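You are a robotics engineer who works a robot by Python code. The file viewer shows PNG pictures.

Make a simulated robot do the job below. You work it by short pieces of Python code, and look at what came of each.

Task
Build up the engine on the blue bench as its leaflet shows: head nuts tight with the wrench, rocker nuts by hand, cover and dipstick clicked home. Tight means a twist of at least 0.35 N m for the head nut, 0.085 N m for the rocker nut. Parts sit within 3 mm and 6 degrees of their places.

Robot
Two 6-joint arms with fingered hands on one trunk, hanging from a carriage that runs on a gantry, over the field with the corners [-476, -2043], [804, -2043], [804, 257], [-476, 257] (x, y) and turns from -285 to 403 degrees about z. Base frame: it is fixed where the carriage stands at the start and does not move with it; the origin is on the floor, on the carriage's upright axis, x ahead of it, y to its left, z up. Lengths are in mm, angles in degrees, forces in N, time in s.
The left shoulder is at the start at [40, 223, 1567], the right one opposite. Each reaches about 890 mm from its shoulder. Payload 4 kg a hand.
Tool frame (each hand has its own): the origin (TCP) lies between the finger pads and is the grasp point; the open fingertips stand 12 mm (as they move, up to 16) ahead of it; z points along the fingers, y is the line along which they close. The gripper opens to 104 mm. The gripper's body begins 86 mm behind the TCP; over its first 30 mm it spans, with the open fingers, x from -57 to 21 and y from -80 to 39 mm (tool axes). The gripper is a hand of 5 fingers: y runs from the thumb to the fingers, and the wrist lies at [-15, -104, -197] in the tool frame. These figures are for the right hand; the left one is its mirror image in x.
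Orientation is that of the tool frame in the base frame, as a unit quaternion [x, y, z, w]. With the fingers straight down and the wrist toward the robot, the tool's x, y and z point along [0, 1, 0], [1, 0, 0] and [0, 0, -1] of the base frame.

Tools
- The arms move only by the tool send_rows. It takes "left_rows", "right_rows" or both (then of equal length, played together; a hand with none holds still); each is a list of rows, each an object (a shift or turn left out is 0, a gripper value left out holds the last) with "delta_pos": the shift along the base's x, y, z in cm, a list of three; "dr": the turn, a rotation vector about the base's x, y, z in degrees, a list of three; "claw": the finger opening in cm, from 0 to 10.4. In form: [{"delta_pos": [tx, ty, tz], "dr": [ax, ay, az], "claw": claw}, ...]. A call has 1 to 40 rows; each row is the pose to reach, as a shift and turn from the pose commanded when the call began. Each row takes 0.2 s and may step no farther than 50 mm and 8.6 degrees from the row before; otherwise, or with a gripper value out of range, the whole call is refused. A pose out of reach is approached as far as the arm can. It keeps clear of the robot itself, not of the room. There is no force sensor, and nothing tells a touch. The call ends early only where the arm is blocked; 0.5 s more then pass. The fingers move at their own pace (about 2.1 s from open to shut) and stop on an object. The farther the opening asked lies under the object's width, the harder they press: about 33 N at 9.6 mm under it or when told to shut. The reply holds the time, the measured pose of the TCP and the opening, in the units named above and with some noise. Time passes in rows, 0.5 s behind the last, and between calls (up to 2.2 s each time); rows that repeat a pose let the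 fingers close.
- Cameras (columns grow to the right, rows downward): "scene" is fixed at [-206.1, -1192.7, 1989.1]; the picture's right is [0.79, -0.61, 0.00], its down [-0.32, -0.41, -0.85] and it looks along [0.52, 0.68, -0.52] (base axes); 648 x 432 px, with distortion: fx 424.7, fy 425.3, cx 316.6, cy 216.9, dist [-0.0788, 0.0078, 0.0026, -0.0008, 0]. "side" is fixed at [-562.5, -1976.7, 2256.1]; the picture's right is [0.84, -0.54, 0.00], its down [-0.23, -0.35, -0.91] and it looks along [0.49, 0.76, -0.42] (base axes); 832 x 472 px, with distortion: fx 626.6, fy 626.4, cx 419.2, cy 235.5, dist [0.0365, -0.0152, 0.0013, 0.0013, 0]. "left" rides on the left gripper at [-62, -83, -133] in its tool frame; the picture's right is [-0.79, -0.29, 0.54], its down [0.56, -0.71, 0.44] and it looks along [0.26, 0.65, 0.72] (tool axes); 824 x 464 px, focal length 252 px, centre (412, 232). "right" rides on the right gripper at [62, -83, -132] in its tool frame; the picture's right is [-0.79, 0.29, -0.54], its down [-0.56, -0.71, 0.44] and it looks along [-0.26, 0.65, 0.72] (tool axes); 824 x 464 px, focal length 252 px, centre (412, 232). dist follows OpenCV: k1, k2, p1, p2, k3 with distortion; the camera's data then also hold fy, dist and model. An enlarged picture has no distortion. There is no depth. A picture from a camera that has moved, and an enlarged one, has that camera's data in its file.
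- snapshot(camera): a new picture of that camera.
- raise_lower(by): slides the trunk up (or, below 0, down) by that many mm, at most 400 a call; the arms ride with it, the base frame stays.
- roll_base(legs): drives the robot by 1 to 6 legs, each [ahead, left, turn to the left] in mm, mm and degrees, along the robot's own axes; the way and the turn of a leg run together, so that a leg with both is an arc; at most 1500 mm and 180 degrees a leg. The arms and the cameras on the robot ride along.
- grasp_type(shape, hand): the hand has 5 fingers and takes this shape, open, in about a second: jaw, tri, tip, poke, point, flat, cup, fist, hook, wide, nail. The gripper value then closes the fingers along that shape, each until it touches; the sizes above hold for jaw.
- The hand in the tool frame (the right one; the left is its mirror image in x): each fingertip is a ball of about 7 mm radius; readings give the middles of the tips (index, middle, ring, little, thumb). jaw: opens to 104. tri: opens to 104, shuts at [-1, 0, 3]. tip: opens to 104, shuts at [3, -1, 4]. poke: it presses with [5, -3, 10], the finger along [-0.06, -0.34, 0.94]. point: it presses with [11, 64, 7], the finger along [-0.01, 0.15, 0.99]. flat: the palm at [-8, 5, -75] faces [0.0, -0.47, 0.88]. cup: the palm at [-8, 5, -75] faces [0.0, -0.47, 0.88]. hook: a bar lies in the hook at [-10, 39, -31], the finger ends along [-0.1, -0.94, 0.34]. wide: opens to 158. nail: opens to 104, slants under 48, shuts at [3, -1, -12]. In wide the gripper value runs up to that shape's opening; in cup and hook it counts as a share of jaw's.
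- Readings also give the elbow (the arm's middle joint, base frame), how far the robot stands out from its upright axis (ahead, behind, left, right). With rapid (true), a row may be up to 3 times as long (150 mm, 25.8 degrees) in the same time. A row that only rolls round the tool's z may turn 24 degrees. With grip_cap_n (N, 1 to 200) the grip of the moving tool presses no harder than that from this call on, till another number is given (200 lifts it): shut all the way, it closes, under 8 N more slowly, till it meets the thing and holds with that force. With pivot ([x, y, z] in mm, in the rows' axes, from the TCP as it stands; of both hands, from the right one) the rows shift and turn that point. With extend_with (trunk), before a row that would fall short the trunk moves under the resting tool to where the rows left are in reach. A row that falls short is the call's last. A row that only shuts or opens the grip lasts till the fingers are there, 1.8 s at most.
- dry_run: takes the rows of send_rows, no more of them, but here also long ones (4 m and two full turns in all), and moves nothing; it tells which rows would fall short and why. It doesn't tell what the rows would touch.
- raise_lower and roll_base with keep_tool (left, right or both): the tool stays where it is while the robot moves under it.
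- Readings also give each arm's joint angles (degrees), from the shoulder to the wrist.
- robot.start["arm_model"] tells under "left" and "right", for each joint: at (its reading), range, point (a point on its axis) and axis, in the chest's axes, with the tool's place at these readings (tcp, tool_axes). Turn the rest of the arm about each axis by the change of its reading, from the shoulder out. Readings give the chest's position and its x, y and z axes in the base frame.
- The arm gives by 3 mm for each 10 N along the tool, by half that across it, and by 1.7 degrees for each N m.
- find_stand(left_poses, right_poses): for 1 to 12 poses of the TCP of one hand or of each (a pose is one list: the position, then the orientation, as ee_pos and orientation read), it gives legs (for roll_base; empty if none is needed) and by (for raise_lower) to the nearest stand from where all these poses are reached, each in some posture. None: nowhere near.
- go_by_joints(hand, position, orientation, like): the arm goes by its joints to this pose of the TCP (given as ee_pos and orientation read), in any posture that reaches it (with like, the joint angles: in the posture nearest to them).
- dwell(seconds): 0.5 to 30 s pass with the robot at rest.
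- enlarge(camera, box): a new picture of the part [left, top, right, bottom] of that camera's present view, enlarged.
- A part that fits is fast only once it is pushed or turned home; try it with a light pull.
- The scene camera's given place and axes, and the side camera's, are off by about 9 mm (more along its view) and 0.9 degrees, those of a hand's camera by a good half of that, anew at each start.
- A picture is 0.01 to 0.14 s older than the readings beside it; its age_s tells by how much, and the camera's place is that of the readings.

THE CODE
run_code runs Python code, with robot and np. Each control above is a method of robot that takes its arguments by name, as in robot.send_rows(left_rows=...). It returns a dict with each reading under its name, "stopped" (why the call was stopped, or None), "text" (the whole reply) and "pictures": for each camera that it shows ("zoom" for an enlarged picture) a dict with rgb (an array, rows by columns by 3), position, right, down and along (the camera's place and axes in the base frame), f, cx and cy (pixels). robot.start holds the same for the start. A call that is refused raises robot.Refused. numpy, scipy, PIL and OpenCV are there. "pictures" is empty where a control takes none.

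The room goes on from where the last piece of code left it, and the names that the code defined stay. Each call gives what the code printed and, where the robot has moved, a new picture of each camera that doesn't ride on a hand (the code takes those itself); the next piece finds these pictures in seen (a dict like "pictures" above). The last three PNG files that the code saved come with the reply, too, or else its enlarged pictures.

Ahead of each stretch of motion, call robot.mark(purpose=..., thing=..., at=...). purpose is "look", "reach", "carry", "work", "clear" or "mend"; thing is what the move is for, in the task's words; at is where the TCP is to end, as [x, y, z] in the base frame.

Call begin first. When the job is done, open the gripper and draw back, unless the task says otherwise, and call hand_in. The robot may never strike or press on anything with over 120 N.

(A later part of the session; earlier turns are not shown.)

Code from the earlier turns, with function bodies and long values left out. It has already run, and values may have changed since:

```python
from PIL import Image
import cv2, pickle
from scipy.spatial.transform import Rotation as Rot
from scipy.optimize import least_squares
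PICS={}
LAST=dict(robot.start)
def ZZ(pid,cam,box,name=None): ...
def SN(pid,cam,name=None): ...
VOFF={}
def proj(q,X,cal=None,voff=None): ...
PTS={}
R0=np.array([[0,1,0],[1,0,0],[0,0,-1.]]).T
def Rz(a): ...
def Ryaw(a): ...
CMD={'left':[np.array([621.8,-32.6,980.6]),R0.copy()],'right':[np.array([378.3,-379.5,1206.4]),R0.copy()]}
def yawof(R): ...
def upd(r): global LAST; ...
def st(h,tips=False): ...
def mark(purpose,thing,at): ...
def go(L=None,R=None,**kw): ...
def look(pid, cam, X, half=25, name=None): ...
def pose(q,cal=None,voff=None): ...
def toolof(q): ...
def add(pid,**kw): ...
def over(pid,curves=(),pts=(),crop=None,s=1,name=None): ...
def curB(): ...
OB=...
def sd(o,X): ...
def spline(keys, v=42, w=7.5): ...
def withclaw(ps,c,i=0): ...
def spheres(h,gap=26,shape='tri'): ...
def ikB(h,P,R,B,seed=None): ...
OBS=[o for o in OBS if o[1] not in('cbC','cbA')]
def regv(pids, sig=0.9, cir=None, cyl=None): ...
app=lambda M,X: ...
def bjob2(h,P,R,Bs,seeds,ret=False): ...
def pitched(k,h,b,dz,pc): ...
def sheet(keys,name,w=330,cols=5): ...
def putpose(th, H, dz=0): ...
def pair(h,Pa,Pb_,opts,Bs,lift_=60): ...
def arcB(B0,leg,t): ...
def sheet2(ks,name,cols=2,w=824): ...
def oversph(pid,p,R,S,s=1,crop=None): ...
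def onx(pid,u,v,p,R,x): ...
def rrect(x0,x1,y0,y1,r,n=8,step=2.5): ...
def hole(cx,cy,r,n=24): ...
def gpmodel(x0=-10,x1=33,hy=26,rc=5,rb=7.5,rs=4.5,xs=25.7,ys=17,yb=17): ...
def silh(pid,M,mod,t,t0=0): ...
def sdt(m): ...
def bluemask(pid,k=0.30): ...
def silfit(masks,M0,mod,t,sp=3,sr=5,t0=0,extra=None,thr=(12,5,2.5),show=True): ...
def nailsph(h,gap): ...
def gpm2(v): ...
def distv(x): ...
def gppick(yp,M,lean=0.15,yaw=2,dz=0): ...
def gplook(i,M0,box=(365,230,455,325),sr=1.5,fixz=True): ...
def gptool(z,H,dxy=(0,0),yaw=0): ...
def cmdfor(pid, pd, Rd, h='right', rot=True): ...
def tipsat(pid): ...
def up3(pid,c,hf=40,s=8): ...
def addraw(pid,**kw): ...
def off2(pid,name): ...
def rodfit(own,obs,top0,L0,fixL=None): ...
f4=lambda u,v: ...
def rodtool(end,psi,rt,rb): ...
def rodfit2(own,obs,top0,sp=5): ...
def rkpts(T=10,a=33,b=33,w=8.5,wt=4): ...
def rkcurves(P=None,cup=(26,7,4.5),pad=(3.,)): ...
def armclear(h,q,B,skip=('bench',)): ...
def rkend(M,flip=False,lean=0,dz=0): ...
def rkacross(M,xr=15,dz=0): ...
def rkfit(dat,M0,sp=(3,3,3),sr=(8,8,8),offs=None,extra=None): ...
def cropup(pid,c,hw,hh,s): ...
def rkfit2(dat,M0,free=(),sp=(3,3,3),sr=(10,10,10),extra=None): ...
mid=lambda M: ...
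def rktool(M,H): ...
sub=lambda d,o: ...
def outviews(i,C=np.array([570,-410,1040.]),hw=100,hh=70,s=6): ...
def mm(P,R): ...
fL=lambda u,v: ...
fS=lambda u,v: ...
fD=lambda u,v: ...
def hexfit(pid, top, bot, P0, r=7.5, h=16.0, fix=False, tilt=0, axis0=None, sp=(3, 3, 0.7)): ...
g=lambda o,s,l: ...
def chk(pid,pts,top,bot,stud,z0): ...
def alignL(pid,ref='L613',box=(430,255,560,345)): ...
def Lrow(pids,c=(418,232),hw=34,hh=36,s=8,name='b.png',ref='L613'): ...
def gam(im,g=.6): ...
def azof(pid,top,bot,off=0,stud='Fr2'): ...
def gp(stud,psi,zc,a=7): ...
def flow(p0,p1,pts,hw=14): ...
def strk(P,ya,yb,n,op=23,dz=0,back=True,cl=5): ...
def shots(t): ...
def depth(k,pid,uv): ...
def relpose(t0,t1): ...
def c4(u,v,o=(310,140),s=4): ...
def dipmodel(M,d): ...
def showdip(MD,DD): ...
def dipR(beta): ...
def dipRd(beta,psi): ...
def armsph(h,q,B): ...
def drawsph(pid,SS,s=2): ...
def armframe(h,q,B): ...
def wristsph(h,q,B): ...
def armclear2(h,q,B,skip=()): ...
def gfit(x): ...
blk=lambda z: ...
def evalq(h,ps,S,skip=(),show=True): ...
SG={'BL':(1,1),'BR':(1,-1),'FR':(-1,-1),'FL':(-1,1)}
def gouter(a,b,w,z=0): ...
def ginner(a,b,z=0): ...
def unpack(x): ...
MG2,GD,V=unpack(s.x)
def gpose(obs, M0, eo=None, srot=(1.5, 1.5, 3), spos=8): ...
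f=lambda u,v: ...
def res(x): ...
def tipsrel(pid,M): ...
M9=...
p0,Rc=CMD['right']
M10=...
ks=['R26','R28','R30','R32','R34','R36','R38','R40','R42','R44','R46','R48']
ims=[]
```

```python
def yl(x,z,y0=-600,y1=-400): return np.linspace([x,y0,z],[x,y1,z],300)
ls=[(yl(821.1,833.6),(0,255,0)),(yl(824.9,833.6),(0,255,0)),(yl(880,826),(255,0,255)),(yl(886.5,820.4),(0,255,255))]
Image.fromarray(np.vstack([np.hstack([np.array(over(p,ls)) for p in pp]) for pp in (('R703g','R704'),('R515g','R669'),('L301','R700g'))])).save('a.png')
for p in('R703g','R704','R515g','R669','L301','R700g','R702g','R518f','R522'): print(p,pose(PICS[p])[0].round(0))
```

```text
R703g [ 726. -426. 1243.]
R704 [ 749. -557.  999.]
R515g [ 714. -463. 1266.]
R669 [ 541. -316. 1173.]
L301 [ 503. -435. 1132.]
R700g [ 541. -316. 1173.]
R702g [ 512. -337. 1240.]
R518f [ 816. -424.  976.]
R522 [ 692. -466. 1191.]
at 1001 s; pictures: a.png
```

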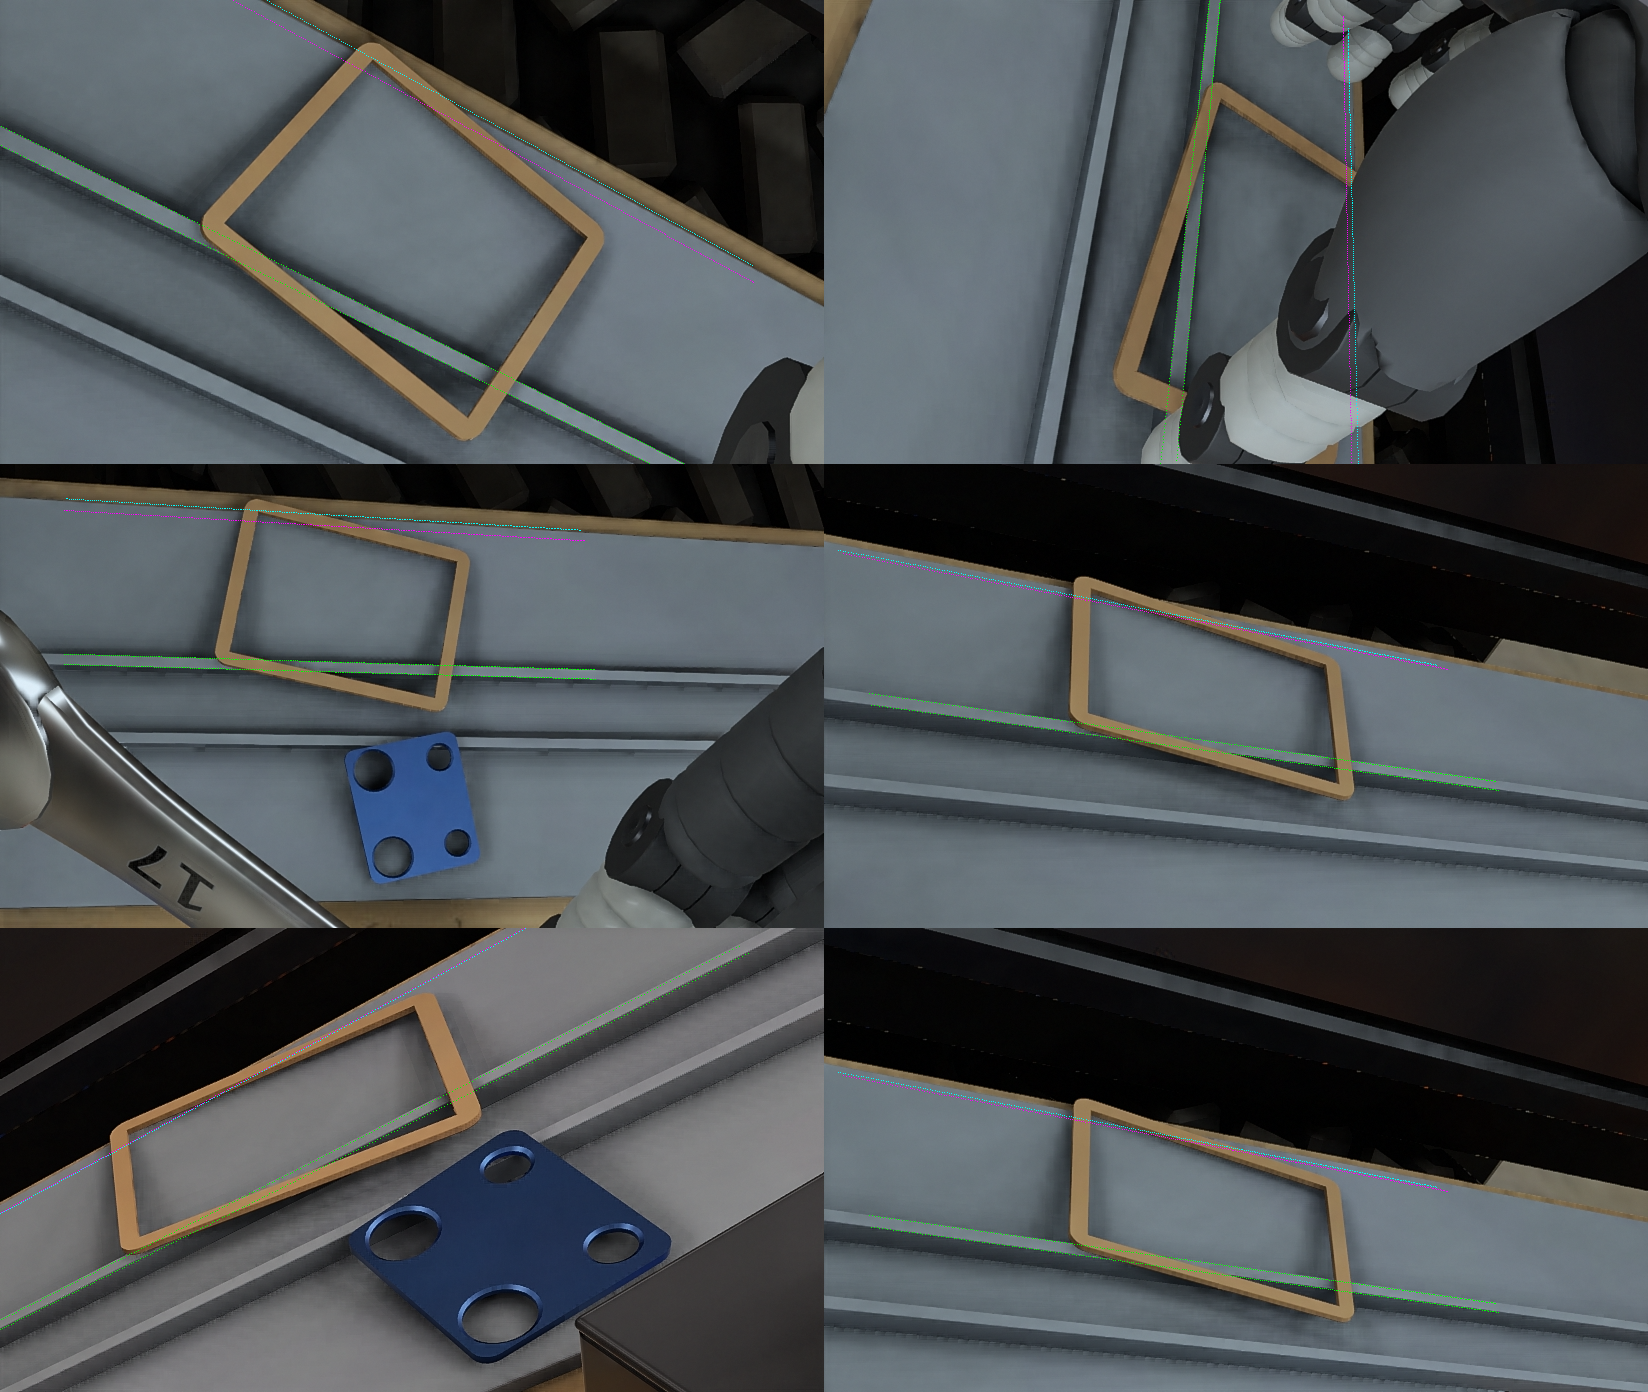

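```python
from scipy.ndimage import map_coordinates
def prof(pid,z,xs,ys):
    X=np.stack(np.broadcast_arrays(xs[:,None],ys[None,:],z),-1); uv=proj(pid,X)-.5; im=PICS[pid]['rgb'].astype(float)
    ok=(uv[...,0]>1)&(uv[...,0]<822)&(uv[...,1]>1)&(uv[...,1]<462)
    v=np.stack([map_coordinates(im[...,c],[uv[...,1],uv[...,0]],order=1) for c in range(3)],-1); v[~ok]=np.nan
    return np.nanmedian(v,1)
import warnings; warnings.filterwarnings('ignore')
rows={'rf':[],'rr':[],'mat':[],'ben':[]}
for pid,ys in (('R703g',np.arange(-440,-420,1.)),('R703g',np.arange(-590,-560,1.)),('R515g',np.arange(-440,-400,1.)),('R515g',np.arange(-600,-560,1.)),('R669',np.arange(-440,-400,1.)),('R669',np.arange(-590,-560,1.)),('L301',np.arange(-445,-435,1.)),('L301',np.arange(-590,-560,1.)),('R704a',np.arange(-445,-425,1.)),('R704b',np.arange(-562,-553,1.))):
    c=pose(PICS[pid])[0]; o=[]
    xs=np.arange(872,905,.1); p=prof(pid,826.,xs,ys); s1=p[:,0]-p[:,2]; d=np.gradient(np.convolve(s1,np.ones(7)/7,'same')); d[:8]=0;d[-8:]=0; d=np.nan_to_num(d)
    xm=xs[np.argmax(d)]; br=p.sum(1); d2=np.nan_to_num(np.gradient(np.convolve(br,np.ones(7)/7,'same'))); d2[xs<xm+.8]=0; d2[-8:]=0; xb=xs[np.argmin(d2)]
    xs=np.arange(814,832,.1); p=prof(pid,834.,xs,ys).sum(1); d=np.nan_to_num(np.gradient(np.convolve(p,np.ones(7)/7,'same'))); d[:8]=0; d[-8:]=0
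    xf=xs[np.argmax(d*(xs>818)*(xs<824))]; xr=xs[np.argmin(d*(xs>823))]
    print(pid,ys[0],round(xf,1),round(xr,1),round(xm,1),round(xb,1),'slope',round((xm-c[0])/(c[2]-826),2),round((xr-c[0])/(c[2]-834),2))
```

```text
R703g -440.0 820.9 824.7 883.7 872.0 slope 0.38 0.24
R703g -590.0 821.0 824.8 883.8 890.6 slope 0.38 0.24
R515g -440.0 820.9 824.8 883.6 890.5 slope 0.39 0.26
R515g -600.0 820.9 824.7 883.6 890.4 slope 0.39 0.26
R669 -440.0 820.8 824.7 883.4 886.2 slope 0.99 0.84
R669 -590.0 821.1 824.9 883.7 886.3 slope 0.99 0.84
L301 -445.0 821.1 825.1 883.7 885.1 slope 1.25 1.08
L301 -590.0 821.2 825.1 884.0 885.2 slope 1.25 1.08
R704a -445.0 821.0 824.8 883.7 887.9 slope 0.78 0.46
R704b -562.0 818.0 829.1 883.7 887.6 slope 0.78 0.49
at 1001 s; pictures: none, as the robot has not moved
```

```python
TT={'thumb':np.array([0,-38.7,3.2]),'index':np.array([9.2,41.7,3.8]),'middle':np.array([-9.4,41.7,4.3])}
def tfit(x):
    R=Rot.from_rotvec(np.radians([x[3],x[4],0])).as_matrix()@Ryaw(-7.5); P=x[:3]; return P,R,{k:P+R@t for k,t in TT.items()}
def res(x):
    P,R,W=tfit(x); return [W['thumb'][0]-813.2,W['thumb'][1]+499.7,W['thumb'][2]-836.0,W['middle'][2]-828.2,W['index'][2]-827.7]
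s=least_squares(res,np.r_[852,-505,836,0,0]); Ps,Rs,W=tfit(s.x); print(s.x,yawof(Rs),Rs[:,2])
for k in W: print(k,W[k],M10[:3,:3].T@(W[k]-M10[:3,3]))
OB['bench']=('b',(651.5,-350,794.4),(241.5,450,26),0)
OB['matR']=('b',(817,-580,823),(66.7,210,3),0); OB['rail1']=('b',(794.7,-580,830),(1.95,195,4.1),0); OB['rail2']=('b',(822.85,-580,830),(1.95,195,4.1),0)
ST=spheres('right',82,'tri'); B=curB()
print(ikB('right',Ps,Rs,B))
p0,Rc=CMD['right']; Ph=Ps+[0,0,20]
ps=spline([(p0,Rc),(np.array([840,-498,872.]),Ryaw(32)),(Ph,Rs)],v=20,w=8)
evalq('right',ps,spheres('right',104,'tri'))
# destination
Rd=Ryaw(-90); Pd=np.array([546.5,-398.2-1.5,993.])
X=Pd+ST[:,:3]@Rd.T
for k,o in OB.items():
    d=(sd(o,X)-ST[:,3]).min()
    if d<12: print(k,round(d,1))
rng=np.random.default_rng(6); lo=np.array([0,-300,-30,1515.]);hi=np.array([380,200,40,1515.1]); Bs=lo+(hi-lo)*rng.random((2500,4))
sd4=[[0,20,0,80,0,-55,90],[0,20,0,100,-50,-70,110]]
mD,qD=bjob2('right',Pd,Rd,Bs,sd4,True); mD2=bjob2('right',Pd+[0,0,75],Rd,Bs,sd4); w=np.minimum(mD,mD2)
c=np.hypot(Bs[:,0]-B[0],Bs[:,1]-B[1])+np.hypot(Bs[:,0]-70,Bs[:,1]+140)+2*np.abs(Bs[:,2]-12)
print('best margins'); 
for j in np.argsort(-w)[:5]: print(Bs[j].round(0),round(mD[j]),round(mD2[j]),qD[j].round(0))
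print('nearest')
for j in [j for j in np.argsort(c) if w[j]>9][:8]: print(Bs[j].round(0),round(mD[j]),round(mD2[j]),qD[j].round(0),armclear2('right',qD[j],Bs[j]))
```

```text
[ 851.71 -504.69  835.71   -2.38    5.51] -7.638679898008514 [-0.1  -0.04 -0.99]
thumb [ 813.2 -499.7  836. ] [-35.1  -21.57  -2.94]
index [ 893.69 -501.26  827.7 ] [44.31 -6.12 -0.64]
middle [ 891.26 -519.7   828.2 ] [ 45.76 -24.67  -0.51]
(np.float64(24.7), array([  1.,  17.,   0.,  61.,   1., -35.,  25.]))
[ 833. -494.  864.] 64 m 28 step 10 20.7 rail1 (126.0, 'handle') [  8.  31.   0.  58.  71. -61. -81.]
[ 835. -495.  868.] 56 m 27 step 10 22.8 rail1 (133.0, 'rn2') [  4.  31.   0.  64.  70. -55. -71.]
[ 836. -496.  870.] 48 m 27 step 10 24.8 rail1 (130.0, 'rn2') [  0.  31.   0.  69.  66. -49. -61.]
[ 838. -497.  872.] 40 m 28 step 11 26.1 rail1 (120.0, 'rk2') [ -3.  30.   0.  72.  61. -44. -49.]
[ 840. -498.  872.] 32 m 29 step 12 26.5 rail1 (103.0, 'rk2') [ -5.  29.   0.  75.  53. -40. -37.]
[ 842. -499.  871.] 24 m 28 step 13 27.2 rail1 (87.0, 'rk2') [ -5.  27.   0.  76.  42. -38. -24.]
[ 844. -501.  869.] 16 m 27 step 13 26.5 rail1 (72.0, 'rk2') [ -5.  24.   0.  75.  31. -37. -11.]
[ 847. -502.  866.] 8 m 27 step 13 24.1 rail1 (59.0, 'rk2') [ -4.  22.   0.  74.  21. -37.   2.]
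[ 849. -503.  861.] 0 m 28 step 12 20.4 rail1 (50.0, 'rk2') [ -3.  20.   0.  71.  11. -38.  14.]
[ 852. -505.  856.] -8 m 29 step 11 15.4 rail1 (45.0, 'rk2') [ -1.  18.   0.  68.   2. -39.  25.]
min margin 27.2 max step 13 min clear 15.4 arm 45
engine 0.6
sC 6.4
block 10.3
plug 3.8
nC 0.5
rk2 8.0
rk1 8.8
rn2 11.1
best margins
[ 134.  194.  -15. 1515.] 27 27 [ 25.  10.   0.  58. -27. -72.  78.]
[  73.  189.   -7. 1515.] 33 26 [ 28.  16.   0.  50. -23. -72.  83.]
[  55.  185.   -4. 1515.] 34 26 [ 28.  18.   0.  49. -22. -72.  84.]
[ 126.  197.  -17. 1515.] 25 26 [ 29.   8.   0.  51. -30. -69.  78.]
[  21.  180.    3. 1515.] 32 25 [ 27.  23.   0.  47. -17. -72.  87.]
nearest
[  88.  -46.   -1. 1515.] 11 11 [ 11.  -4.   0.  78. -41. -90.  90.] (118.0, 'rn1')
[ 239.  -26.   -2. 1515.] 10 10 [-13.  -3.   0. 105. -40. -90.  87.] (117.0, 'rn1')
[  40.  -67.    2. 1515.] 12 11 [ 18.  -3.   0.  70. -40. -90.  94.] (118.0, 'rn1')
[ 111.  -26.   -1. 1515.] 13 10 [  7.  -1.   0.  84. -38. -91.  89.] (118.0, 'rn1')
[ 100.  -28.   -1. 1515.] 13 11 [  9.  -2.   0.  81. -39. -90.  89.] (118.0, 'rn1')
[ 257.  -21.   -2. 1515.] 11 10 [-15.  -2.   0. 107. -39. -89.  87.] (117.0, 'rn1')
[  60.  -39.   -4. 1515.] 10 10 [ 18.  -5.   0.  69. -42. -87.  91.] (118.0, 'rn1')
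[ 188.    5.   -7. 1515.] 10 10 [  0.  -3.   0.  92. -40. -87.  83.] (117.0, 'rn1')
at 1001 s; pictures: none, as the robot has not moved
```

```python
Ps=Ps+[0,-3,0]; Ph=Ps+[0,0,18]
mark('mend','cover gasket',Ps)
upd(robot.grasp_type(shape='tri',hand='right'))
p0,Rc=CMD['right']
ps=spline([(p0,Rc),(np.array([840,-499,870.]),Ryaw(32)),(Ph,Rs)],v=20,w=8)
go(R=withclaw(ps,80,2),cap=200); st('right',True)
SN('R711f','right','b.png')
look('R711','right',[852,-492,835],half=50,name='a.png')
```

```text
right t 1004.7 pos [ 851.7 -507.2  853.6] yaw -7.5 err [-0.01  0.49 -0.11] [ 0.06 -0.07  0.11] gap 82.0 q [-1, 18, 0, 68, 2, -38, 25]
right t 1004.7 pos [ 851.7 -507.2  853.6] yaw -7.5 err [-0.01  0.49 -0.11] [ 0.06 -0.07  0.11] gap 82.0 q [-1, 18, 0, 68, 2, -38, 25]
   tips [[9.4, 46.5, 4.1], [-9.7, 47.0, 3.6], [-26.0, -7.1, -54.8], [-41.9, -9.9, -61.8], [0.6, -47.7, 3.3]]
at 1005 s; pictures: scene, side, b.png, a.png
```

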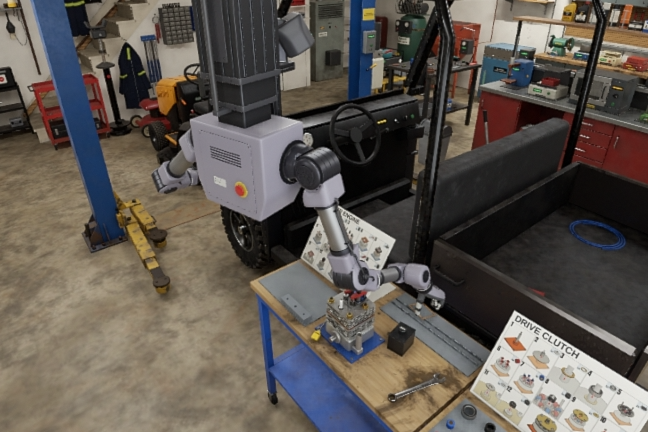

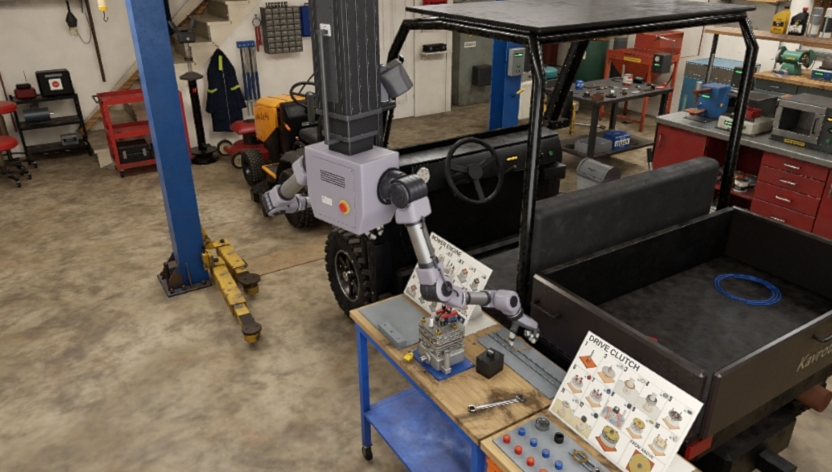

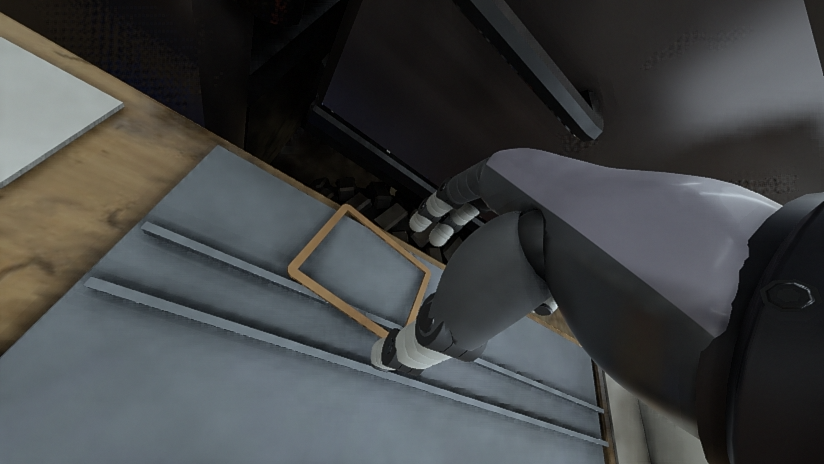

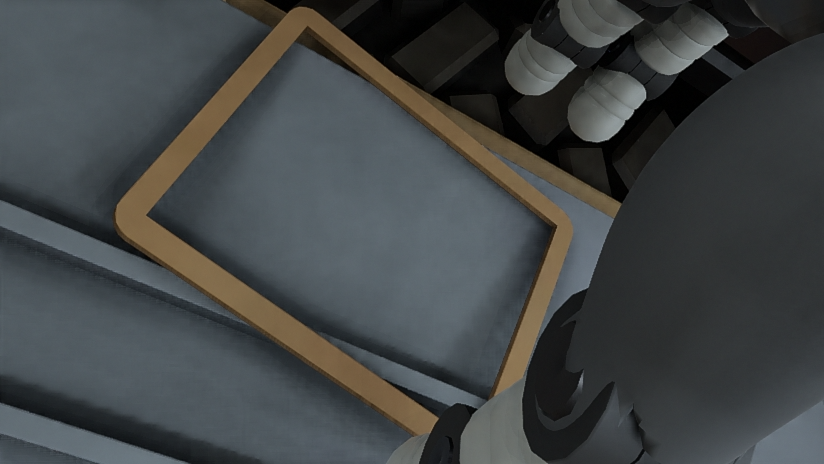

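```python
def edges(pid,ys_r,ys_m,show=True):
    c=pose(PICS[pid])[0]
    xs=np.arange(876,900,.1); p=prof(pid,826.,xs,ys_m); s1=p[:,0]-p[:,2]; d=np.nan_to_num(np.gradient(np.convolve(s1,np.ones(7)/7,'same'))); d[:8]=0;d[-8:]=0; xm=xs[np.argmax(d)]
    d2=np.nan_to_num(np.gradient(np.convolve(p.sum(1),np.ones(7)/7,'same'))); d2[xs<xm+1.5]=0; d2[-8:]=0; xb=xs[np.argmin(d2)]
    o=[]
    for x0 in(822.85,794.7):
        xs=np.arange(x0-6,x0+6,.1); p=prof(pid,834.1,xs,ys_r).sum(1); d=np.nan_to_num(np.gradient(np.convolve(p,np.ones(7)/7,'same'))); d[:8]=0; d[-8:]=0
        o+=[xs[np.argmax(d*(xs<x0+.5))],xs[np.argmin(d*(xs>x0))]]
    print(pid,'rails',np.round(o,1),'mat',round(xm,1),'bench',round(xb,1),'slopes',round((823-c[0])/(c[2]-834),2),round((883.7-c[0])/(c[2]-826),2))
edges('R703g',np.arange(-590,-560,1.),np.arange(-590,-560,1.))
edges('R711',np.arange(-435,-422,1.),np.arange(-560,-535,1.))
edges('R711',np.arange(-470,-460,1.),np.arange(-440,-428,1.))
im=[cropup('R711',c,30,26,8) for c in((306,27),(556,226),(147,215))]
Image.fromarray(np.hstack([i for i,o in im])).save('b.png'); print([o for i,o in im])
```

```text
R703g rails [821.  824.9 788.7 788.7] mat 883.8 bench 890.6 slopes 0.24 0.38
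R711 rails [822.  825.8 788.7 788.7] mat 884.6 bench 889.9 slopes 0.22 0.58
R711 rails [821.8 828.  788.7 797.6] mat 884.9 bench 876.0 slopes 0.22 0.58
[array([276,   1]), array([526, 200]), array([117, 189])]
at 1005 s; pictures: b.png
```

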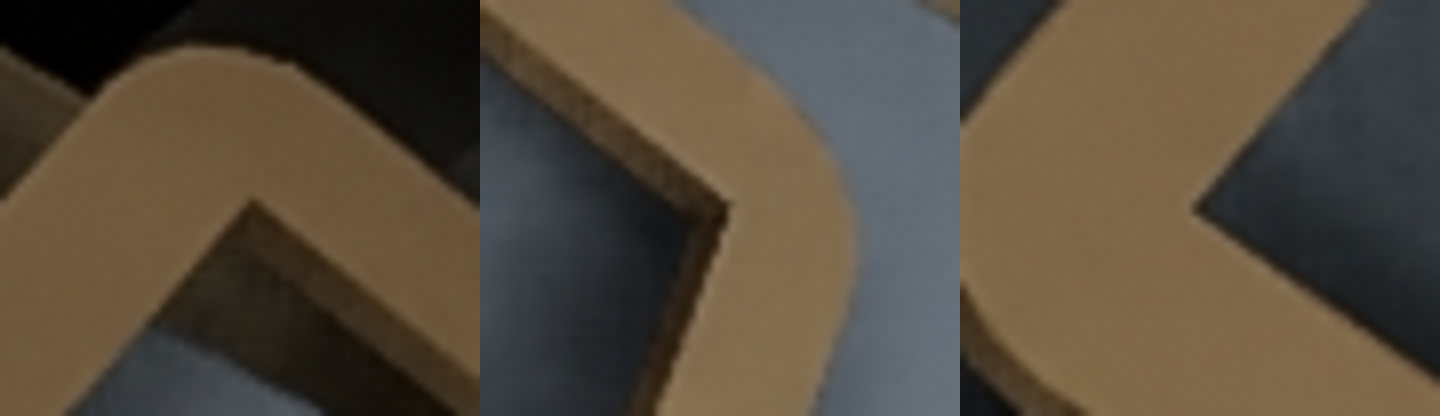

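```python
VOFF[PICS['R711']['vk']]=np.r_[-1.0,0,0,0,0,0]
M11=gpose({'R711':{'BL':(276+252/8,1+197/8),'BR':(526+251/8,200+202/8),'FL':(117+231/8,189+211/8)}},M10,srot=(1,1,2),spos=5)
print(M11,yawof(M11[:3,:3]@R0))
for c,(i,j) in SG.items(): print(c,app(M11,np.array([i*GD[0],j*GD[1],0])))
pt,Rt=toolof('R711'); print(pt,CMD['right'][0])
tp=np.array(LAST['right_fingertips'])
for t in tp[[0,1,4]]: X=Ps+Rs@t; print('open',X,M11[:3,:3].T@(X-M11[:3,3]))
for k,t in TT.items(): X=Ps+Rs@t; print(k,X,M11[:3,:3].T@(X-M11[:3,3]))
xs=np.arange(786,804,.5); print(np.c_[xs,prof('R711',834.1,xs,np.arange(-445,-432,1.)).sum(1)].round(1).tolist())
```

```text
d [-0.62 -0.39 -0.86  0.08  0.2  -0.16] res [ 0.1  0.  -0.  -0.1 -0.1  0. ]
[[   0.97    0.21    0.13  851.47]
 [  -0.21    0.98    0.   -486.36]
 [  -0.13   -0.03    0.99  832.94]
 [   0.      0.      0.      1.  ]] -12.37912942181172
BL [ 887.77 -454.48  827.99]
BR [ 871.37 -530.59  830.27]
FR [ 815.17 -518.25  837.88]
FL [ 831.57 -442.14  835.6 ]
[ 850.86 -507.52  854.63] [ 851.71 -507.69  853.71]
open [ 898.42 -504.71  826.96] [50.15 -7.87  0.37]
open [ 896.52 -523.67  828.44] [ 52.14 -26.84   1.56]
open [ 804.38 -500.92  836.68] [-42.99 -24.24  -2.63]
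thumb [ 813.2 -502.7  836. ] [-33.99 -24.11  -2.12]
index [ 893.69 -504.26  827.7 ] [45.37 -8.45  0.47]
middle [ 891.26 -522.7   828.2 ] [ 46.87 -26.99   0.62]
[[786.0, nan], [786.5, nan], [787.0, nan], [787.5, nan], [788.0, nan], [788.5, nan], [789.0, nan], [789.5, 264.2], [790.0, 242.4], [790.5, 245.1], [791.0, 235.6], [791.5, 223.3], [792.0, 211.5], [792.5, 195.6], [793.0, 324.1], [793.5, 328.5], [794.0, 325.6], [794.5, 325.4], [795.0, 325.2], [795.5, 324.5], [796.0, 321.9], [796.5, 310.9], [797.0, 63.6], [797.5, 75.5], [798.0, 85.6], [798.5, 99.7], [799.0, 111.4], [799.5, 117.2], [800.0, 137.7], [800.5, 176.1], [801.0, 222.9], [801.5, 242.8], [802.0, 251.5], [802.5, 257.9], [803.0, 262.8], [803.5, 266.3]]
at 1005 s; pictures: none, as the robot has not moved
```

```python
Ps2=Ps+[0,0,-.6]
pc,Rc=cmdfor('R711',Ps2,Rs); p0,_=CMD['right']; print(pc)
go(R=[(p0+(pc-p0)*np.array([a,a,b]),Rc,None) for a,b in((1,.36),(1,.66),(1,.88),(1,1))]); st('right',True)
look('R712','right',[853,-490,835],half=52,name='a.png')
edges('R712',np.arange(-435,-425,1.),np.arange(-442,-432,1.))
```

```text
[ 852.56 -507.87  834.2 ]
right t 1006.0 pos [ 852.  -507.   833.9] yaw -7.4 err [-0.56  0.87 -0.3 ] [-0.12  0.04  0.31] gap 81.9 q [1, 17, 0, 61, 2, -34, 24]
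right t 1006.0 pos [ 852.  -507.   833.9] yaw -7.4 err [-0.56  0.87 -0.3 ] [-0.12  0.04  0.31] gap 81.9 q [1, 17, 0, 61, 2, -34, 24]
   tips [[9.4, 46.5, 4.1], [-9.7, 47.0, 3.6], [-26.0, -7.1, -54.8], [-41.9, -9.9, -61.8], [0.6, -47.7, 3.3]]
R712 rails [821.3 825.1 788.7 797.3] mat 883.6 bench 888.4 slopes 0.26 0.67
at 1006 s; pictures: scene, side, a.png
```

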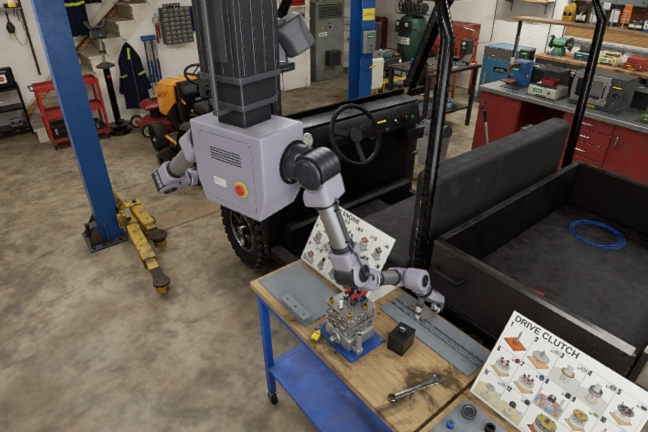

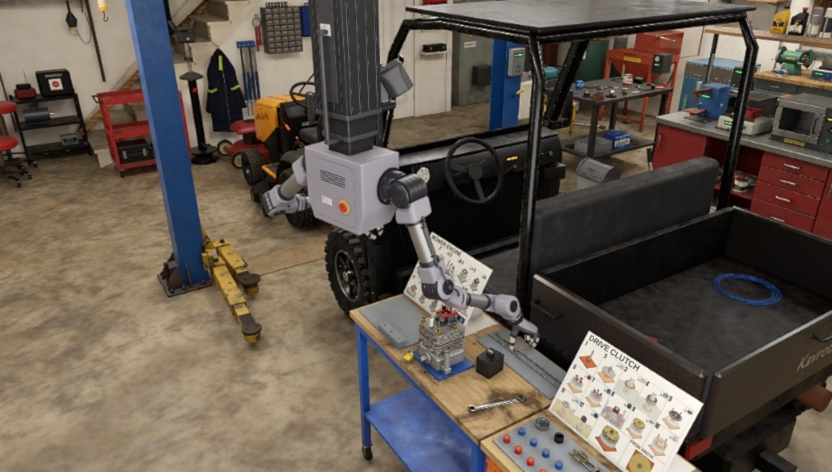

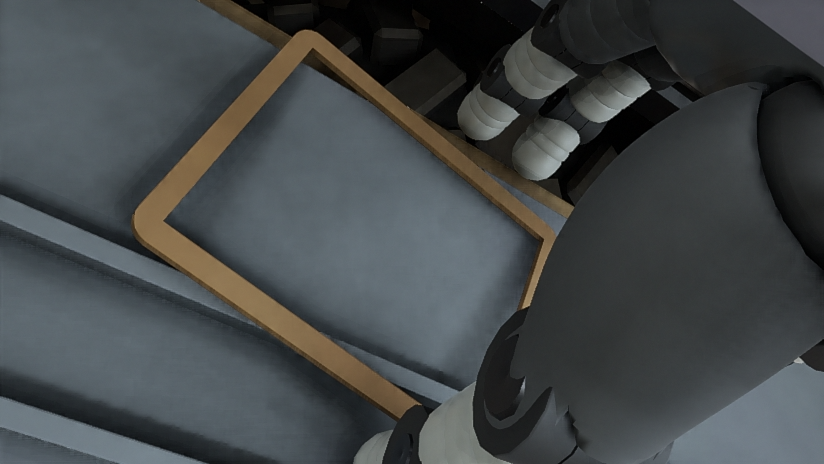

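```python
def cornerfit(pid,M,cs,show=False):
    # automatic inner top corner picks: colour edge along both adjacent inner top edges
    im=[cropup(pid,proj(pid,app(M,np.array([SG[c][0]*GD[0],SG[c][1]*GD[1],0]))),26,26,8) for c in cs]
    Image.fromarray(np.hstack([i for i,o in im])).save('b.png'); print({c:o.tolist() for c,(i,o) in zip(cs,im)})
cornerfit('R712',M11,['BL','BR','FL'])
```

```text
{'BL': [289, 21], 'BR': [521, 214], 'FL': [137, 196]}
at 1006 s; pictures: b.png
```

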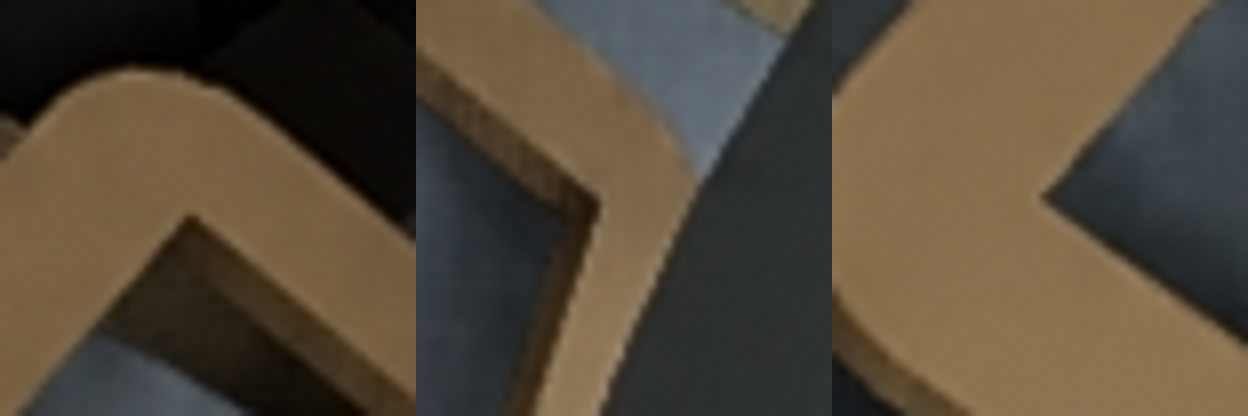

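```python
for c,(i,j) in SG.items(): PTS['g'+c]=app(M11,np.array([i*GD[0],j*GD[1],0]))
OBS[:]=[o for o in OBS if not o[0].startswith('R705')]
add('R712',gBL=(289+191/8-.5,21+212/8-.5),gBR=(521+185/8-.5,214+203/8-.5),gFL=(137+208/8-.5,196+198/8-.5))
regv(['R712'],sig=1.5)
pt,Rt=toolof('R712'); print(pt,Ps2)
for t in np.array(LAST['right_fingertips'])[[0,1,4]]: X=pt+Rt@t; print('open',X,M11[:3,:3].T@(X-M11[:3,3]))
for k,t in TT.items(): X=pt+Rt@t; print(k,X,M11[:3,:3].T@(X-M11[:3,3]))
```

```text
R712 off [-0.61 -0.17  1.33] [-0.01 -0.   -0.  ] res [ 0.1  0.   0.3 -0.1 -0.2  0.1]
[ 852.12 -508.63  834.23] [ 851.71 -507.69  835.11]
open [ 898.83 -505.41  825.57] [50.88 -8.42 -0.95]
open [ 897.03 -524.38  827.06] [ 52.96 -27.38   0.27]
open [ 804.76 -502.1   835.09] [-42.17 -25.27  -4.16]
thumb [ 813.58 -503.84  834.43] [-33.17 -25.09  -3.62]
index [ 894.09 -504.98  826.3 ] [46.1  -9.02 -0.86]
middle [ 891.76 -523.43  826.82] [ 47.7  -27.56  -0.68]
at 1006 s; pictures: none, as the robot has not moved
```

```python
p0,Rc=CMD['right']; R1=Rot.from_rotvec(np.radians(.6)*Rz(-7.5)@[0,1,0]).as_matrix()@Rc; p1=p0+[-.4,0,.7]
go(R=[(p1,R1,None),(p1,R1,60),(p1,R1,None),(p1,R1,None)],cap=6); st('right',True)
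look('R713','right',[853,-490,835],half=52,name='a.png')
cornerfit('R713',M11,['BL','BR','FL'])
```

```text
right t 1007.7 pos [ 853.3 -508.7  834.7] yaw -7.4 err [ 1.14 -0.83 -0.2 ] [-0.33 -0.06  0.31] gap 65.7 q [2, 17, 0, 61, 2, -35, 24]
right t 1007.7 pos [ 853.3 -508.7  834.7] yaw -7.4 err [ 1.14 -0.83 -0.2 ] [-0.33 -0.06  0.31] gap 65.7 q [2, 17, 0, 61, 2, -35, 24]
   tips [[8.8, 41.3, 4.5], [-9.8, 45.3, 4.5], [-25.9, -6.7, -60.4], [-41.7, -10.0, -66.6], [-0.6, -36.9, 3.2]]
{'BL': [291, 19], 'BR': [524, 214], 'FL': [137, 195]}
at 1008 s; pictures: scene, side, a.png, b.png
```

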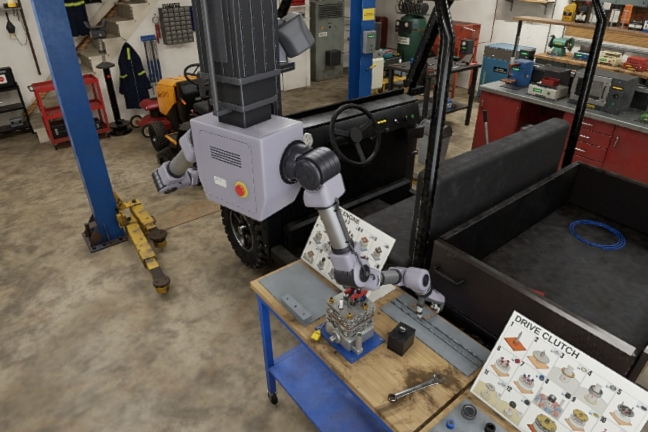

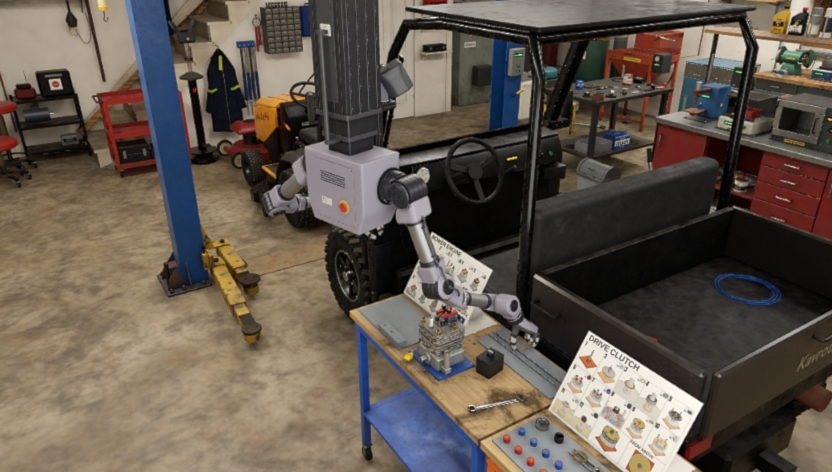

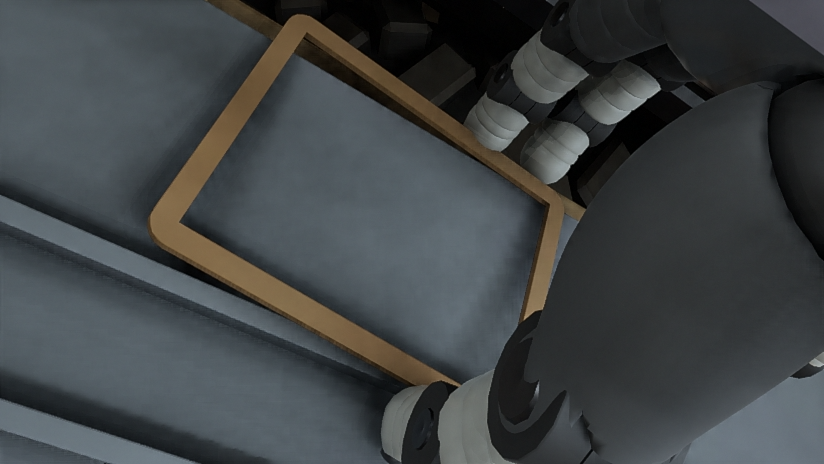

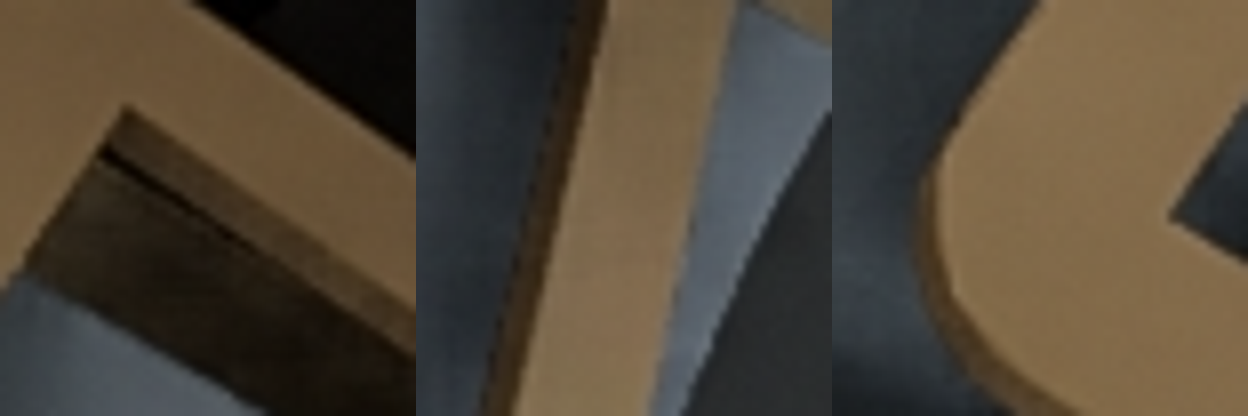

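```python
im=[cropup('R713',c,26,26,8) for c in((307,33),(551,205),(179,222))]
Image.fromarray(np.hstack([i for i,o in im])).save('b.png'); print([o for i,o in im])
edges('R713',np.arange(-435,-425,1.),np.arange(-440,-432,1.))
```

```text
[array([281,   7]), array([525, 179]), array([153, 196])]
R713 rails [821.  824.9 795.1 796.8] mat 884.0 bench 888.8 slopes 0.24 0.65
at 1008 s; pictures: b.png
```

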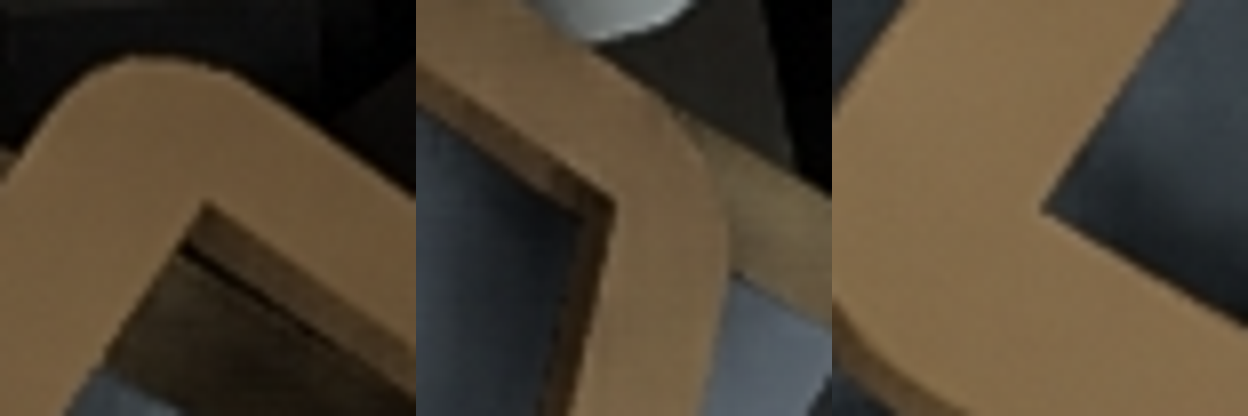

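```python
M13=gpose({'R713':{'BL':(281+208/8,7+201/8),'BR':(525+200/8,179+202/8),'FL':(153+207/8,196+210/8)}},M11,srot=(5,5,8),spos=10)
print(M13,yawof(M13[:3,:3]@R0)); tipsrel('R713',M13)
for c,(i,j) in SG.items(): print(c,app(M13,np.array([i*GD[0],j*GD[1],0])))
```

```text
d [ 5.51 -0.11 -0.13  0.2   0.3   5.96] res [ 0. -0.  0.  0. -0. -0.]
[[   0.98    0.11    0.14  856.98]
 [  -0.11    0.99    0.01 -486.48]
 [  -0.14   -0.03    0.99  832.8 ]
 [   0.      0.      0.      1.  ]] -6.396515986083644
tool [ 852.33 -509.14  835.42]
[ 893.7  -505.84  826.44] [ 39.16 -15.11  -1.42]
[ 895.41 -524.77  827.14] [ 42.83 -33.77  -0.72]
[ 848.82 -531.2   897.59] [-11.96 -47.06  62.5 ]
[ 844.29 -546.16  904.99] [-15.78 -62.61  69.03]
[ 815.5  -505.23  835.85] [-39.18 -23.19  -2.97]
BL [ 889.74 -450.98  827.79]
BR [ 881.35 -528.38  829.88]
FR [ 824.22 -521.98  837.81]
FL [ 832.6  -444.57  835.73]
at 1008 s; pictures: none, as the robot has not moved
```

```python
mark('carry','cover gasket',[544,-399,993])
p0,Rc=CMD['right']
go(R=[(p0+[0,0,z],Rc,None) for z in(1.5,4,8,13,20)]); st('right',True)
look('R714','right',[855,-490,855],half=52,name='a.png')
```

```text
right t 1009.1 pos [ 852.1 -507.3  854.8] yaw -7.4 err [-0.06  0.57 -0.1 ] [-0.24  0.02  0.3 ] gap 58.1 q [-1, 18, 0, 68, 3, -40, 24]
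right t 1009.1 pos [ 852.1 -507.3  854.8] yaw -7.4 err [-0.06  0.57 -0.1 ] [-0.24  0.02  0.3 ] gap 58.1 q [-1, 18, 0, 68, 3, -40, 24]
   tips [[9.3, 37.1, 3.8], [-10.0, 37.0, 4.1], [-26.4, -7.6, -56.0], [-42.1, -9.5, -60.7], [-0.6, -36.9, 3.2]]
at 1009 s; pictures: scene, side, a.png
```

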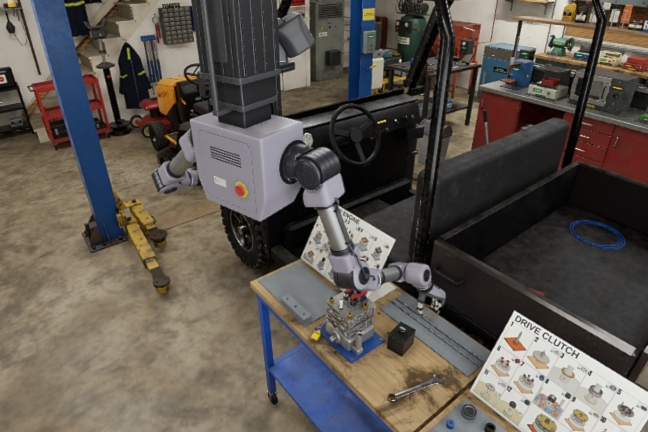

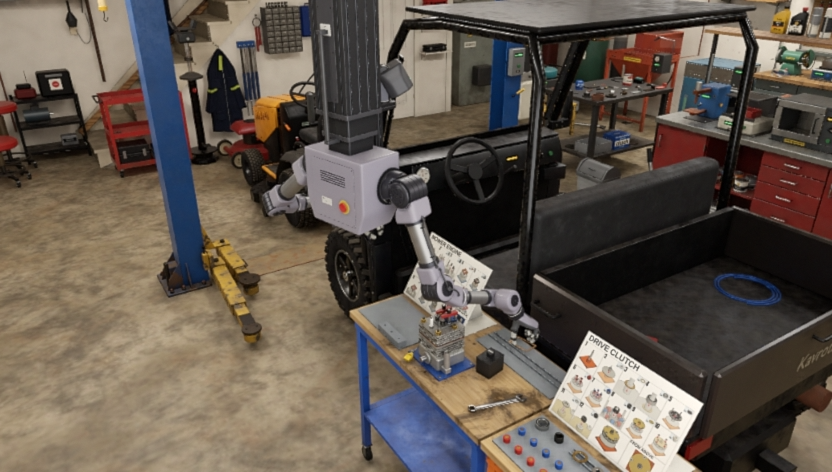

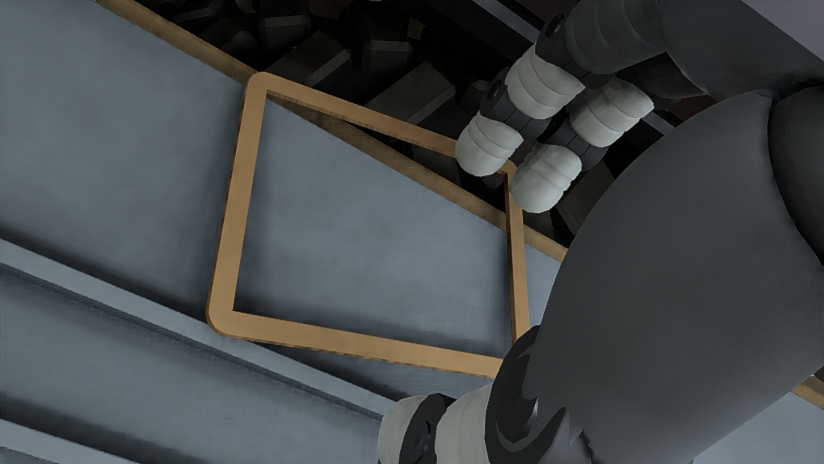

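```python
ZZ('R714a','right',[290,195,430,274]); ZZ('R714b','right',[360,205,500,284]); ZZ('R714c','right',[310,265,450,344])
SN('R714f','right')
sheet2(['R714a','R714b','R714c','R714f'],'a.png')
edges('R714',np.arange(-430,-415,1.),np.arange(-430,-415,1.))
ZZ('S714','scene',[385,290,465,343],'b.png'); ZZ('D714','side',[480,325,570,376],'c.png')
```

```text
R714 rails [820.7 824.6 788.7 788.7] mat 883.4 bench 888.9 slopes 0.21 0.57
at 1009 s; pictures: a.png, b.png, c.png
```

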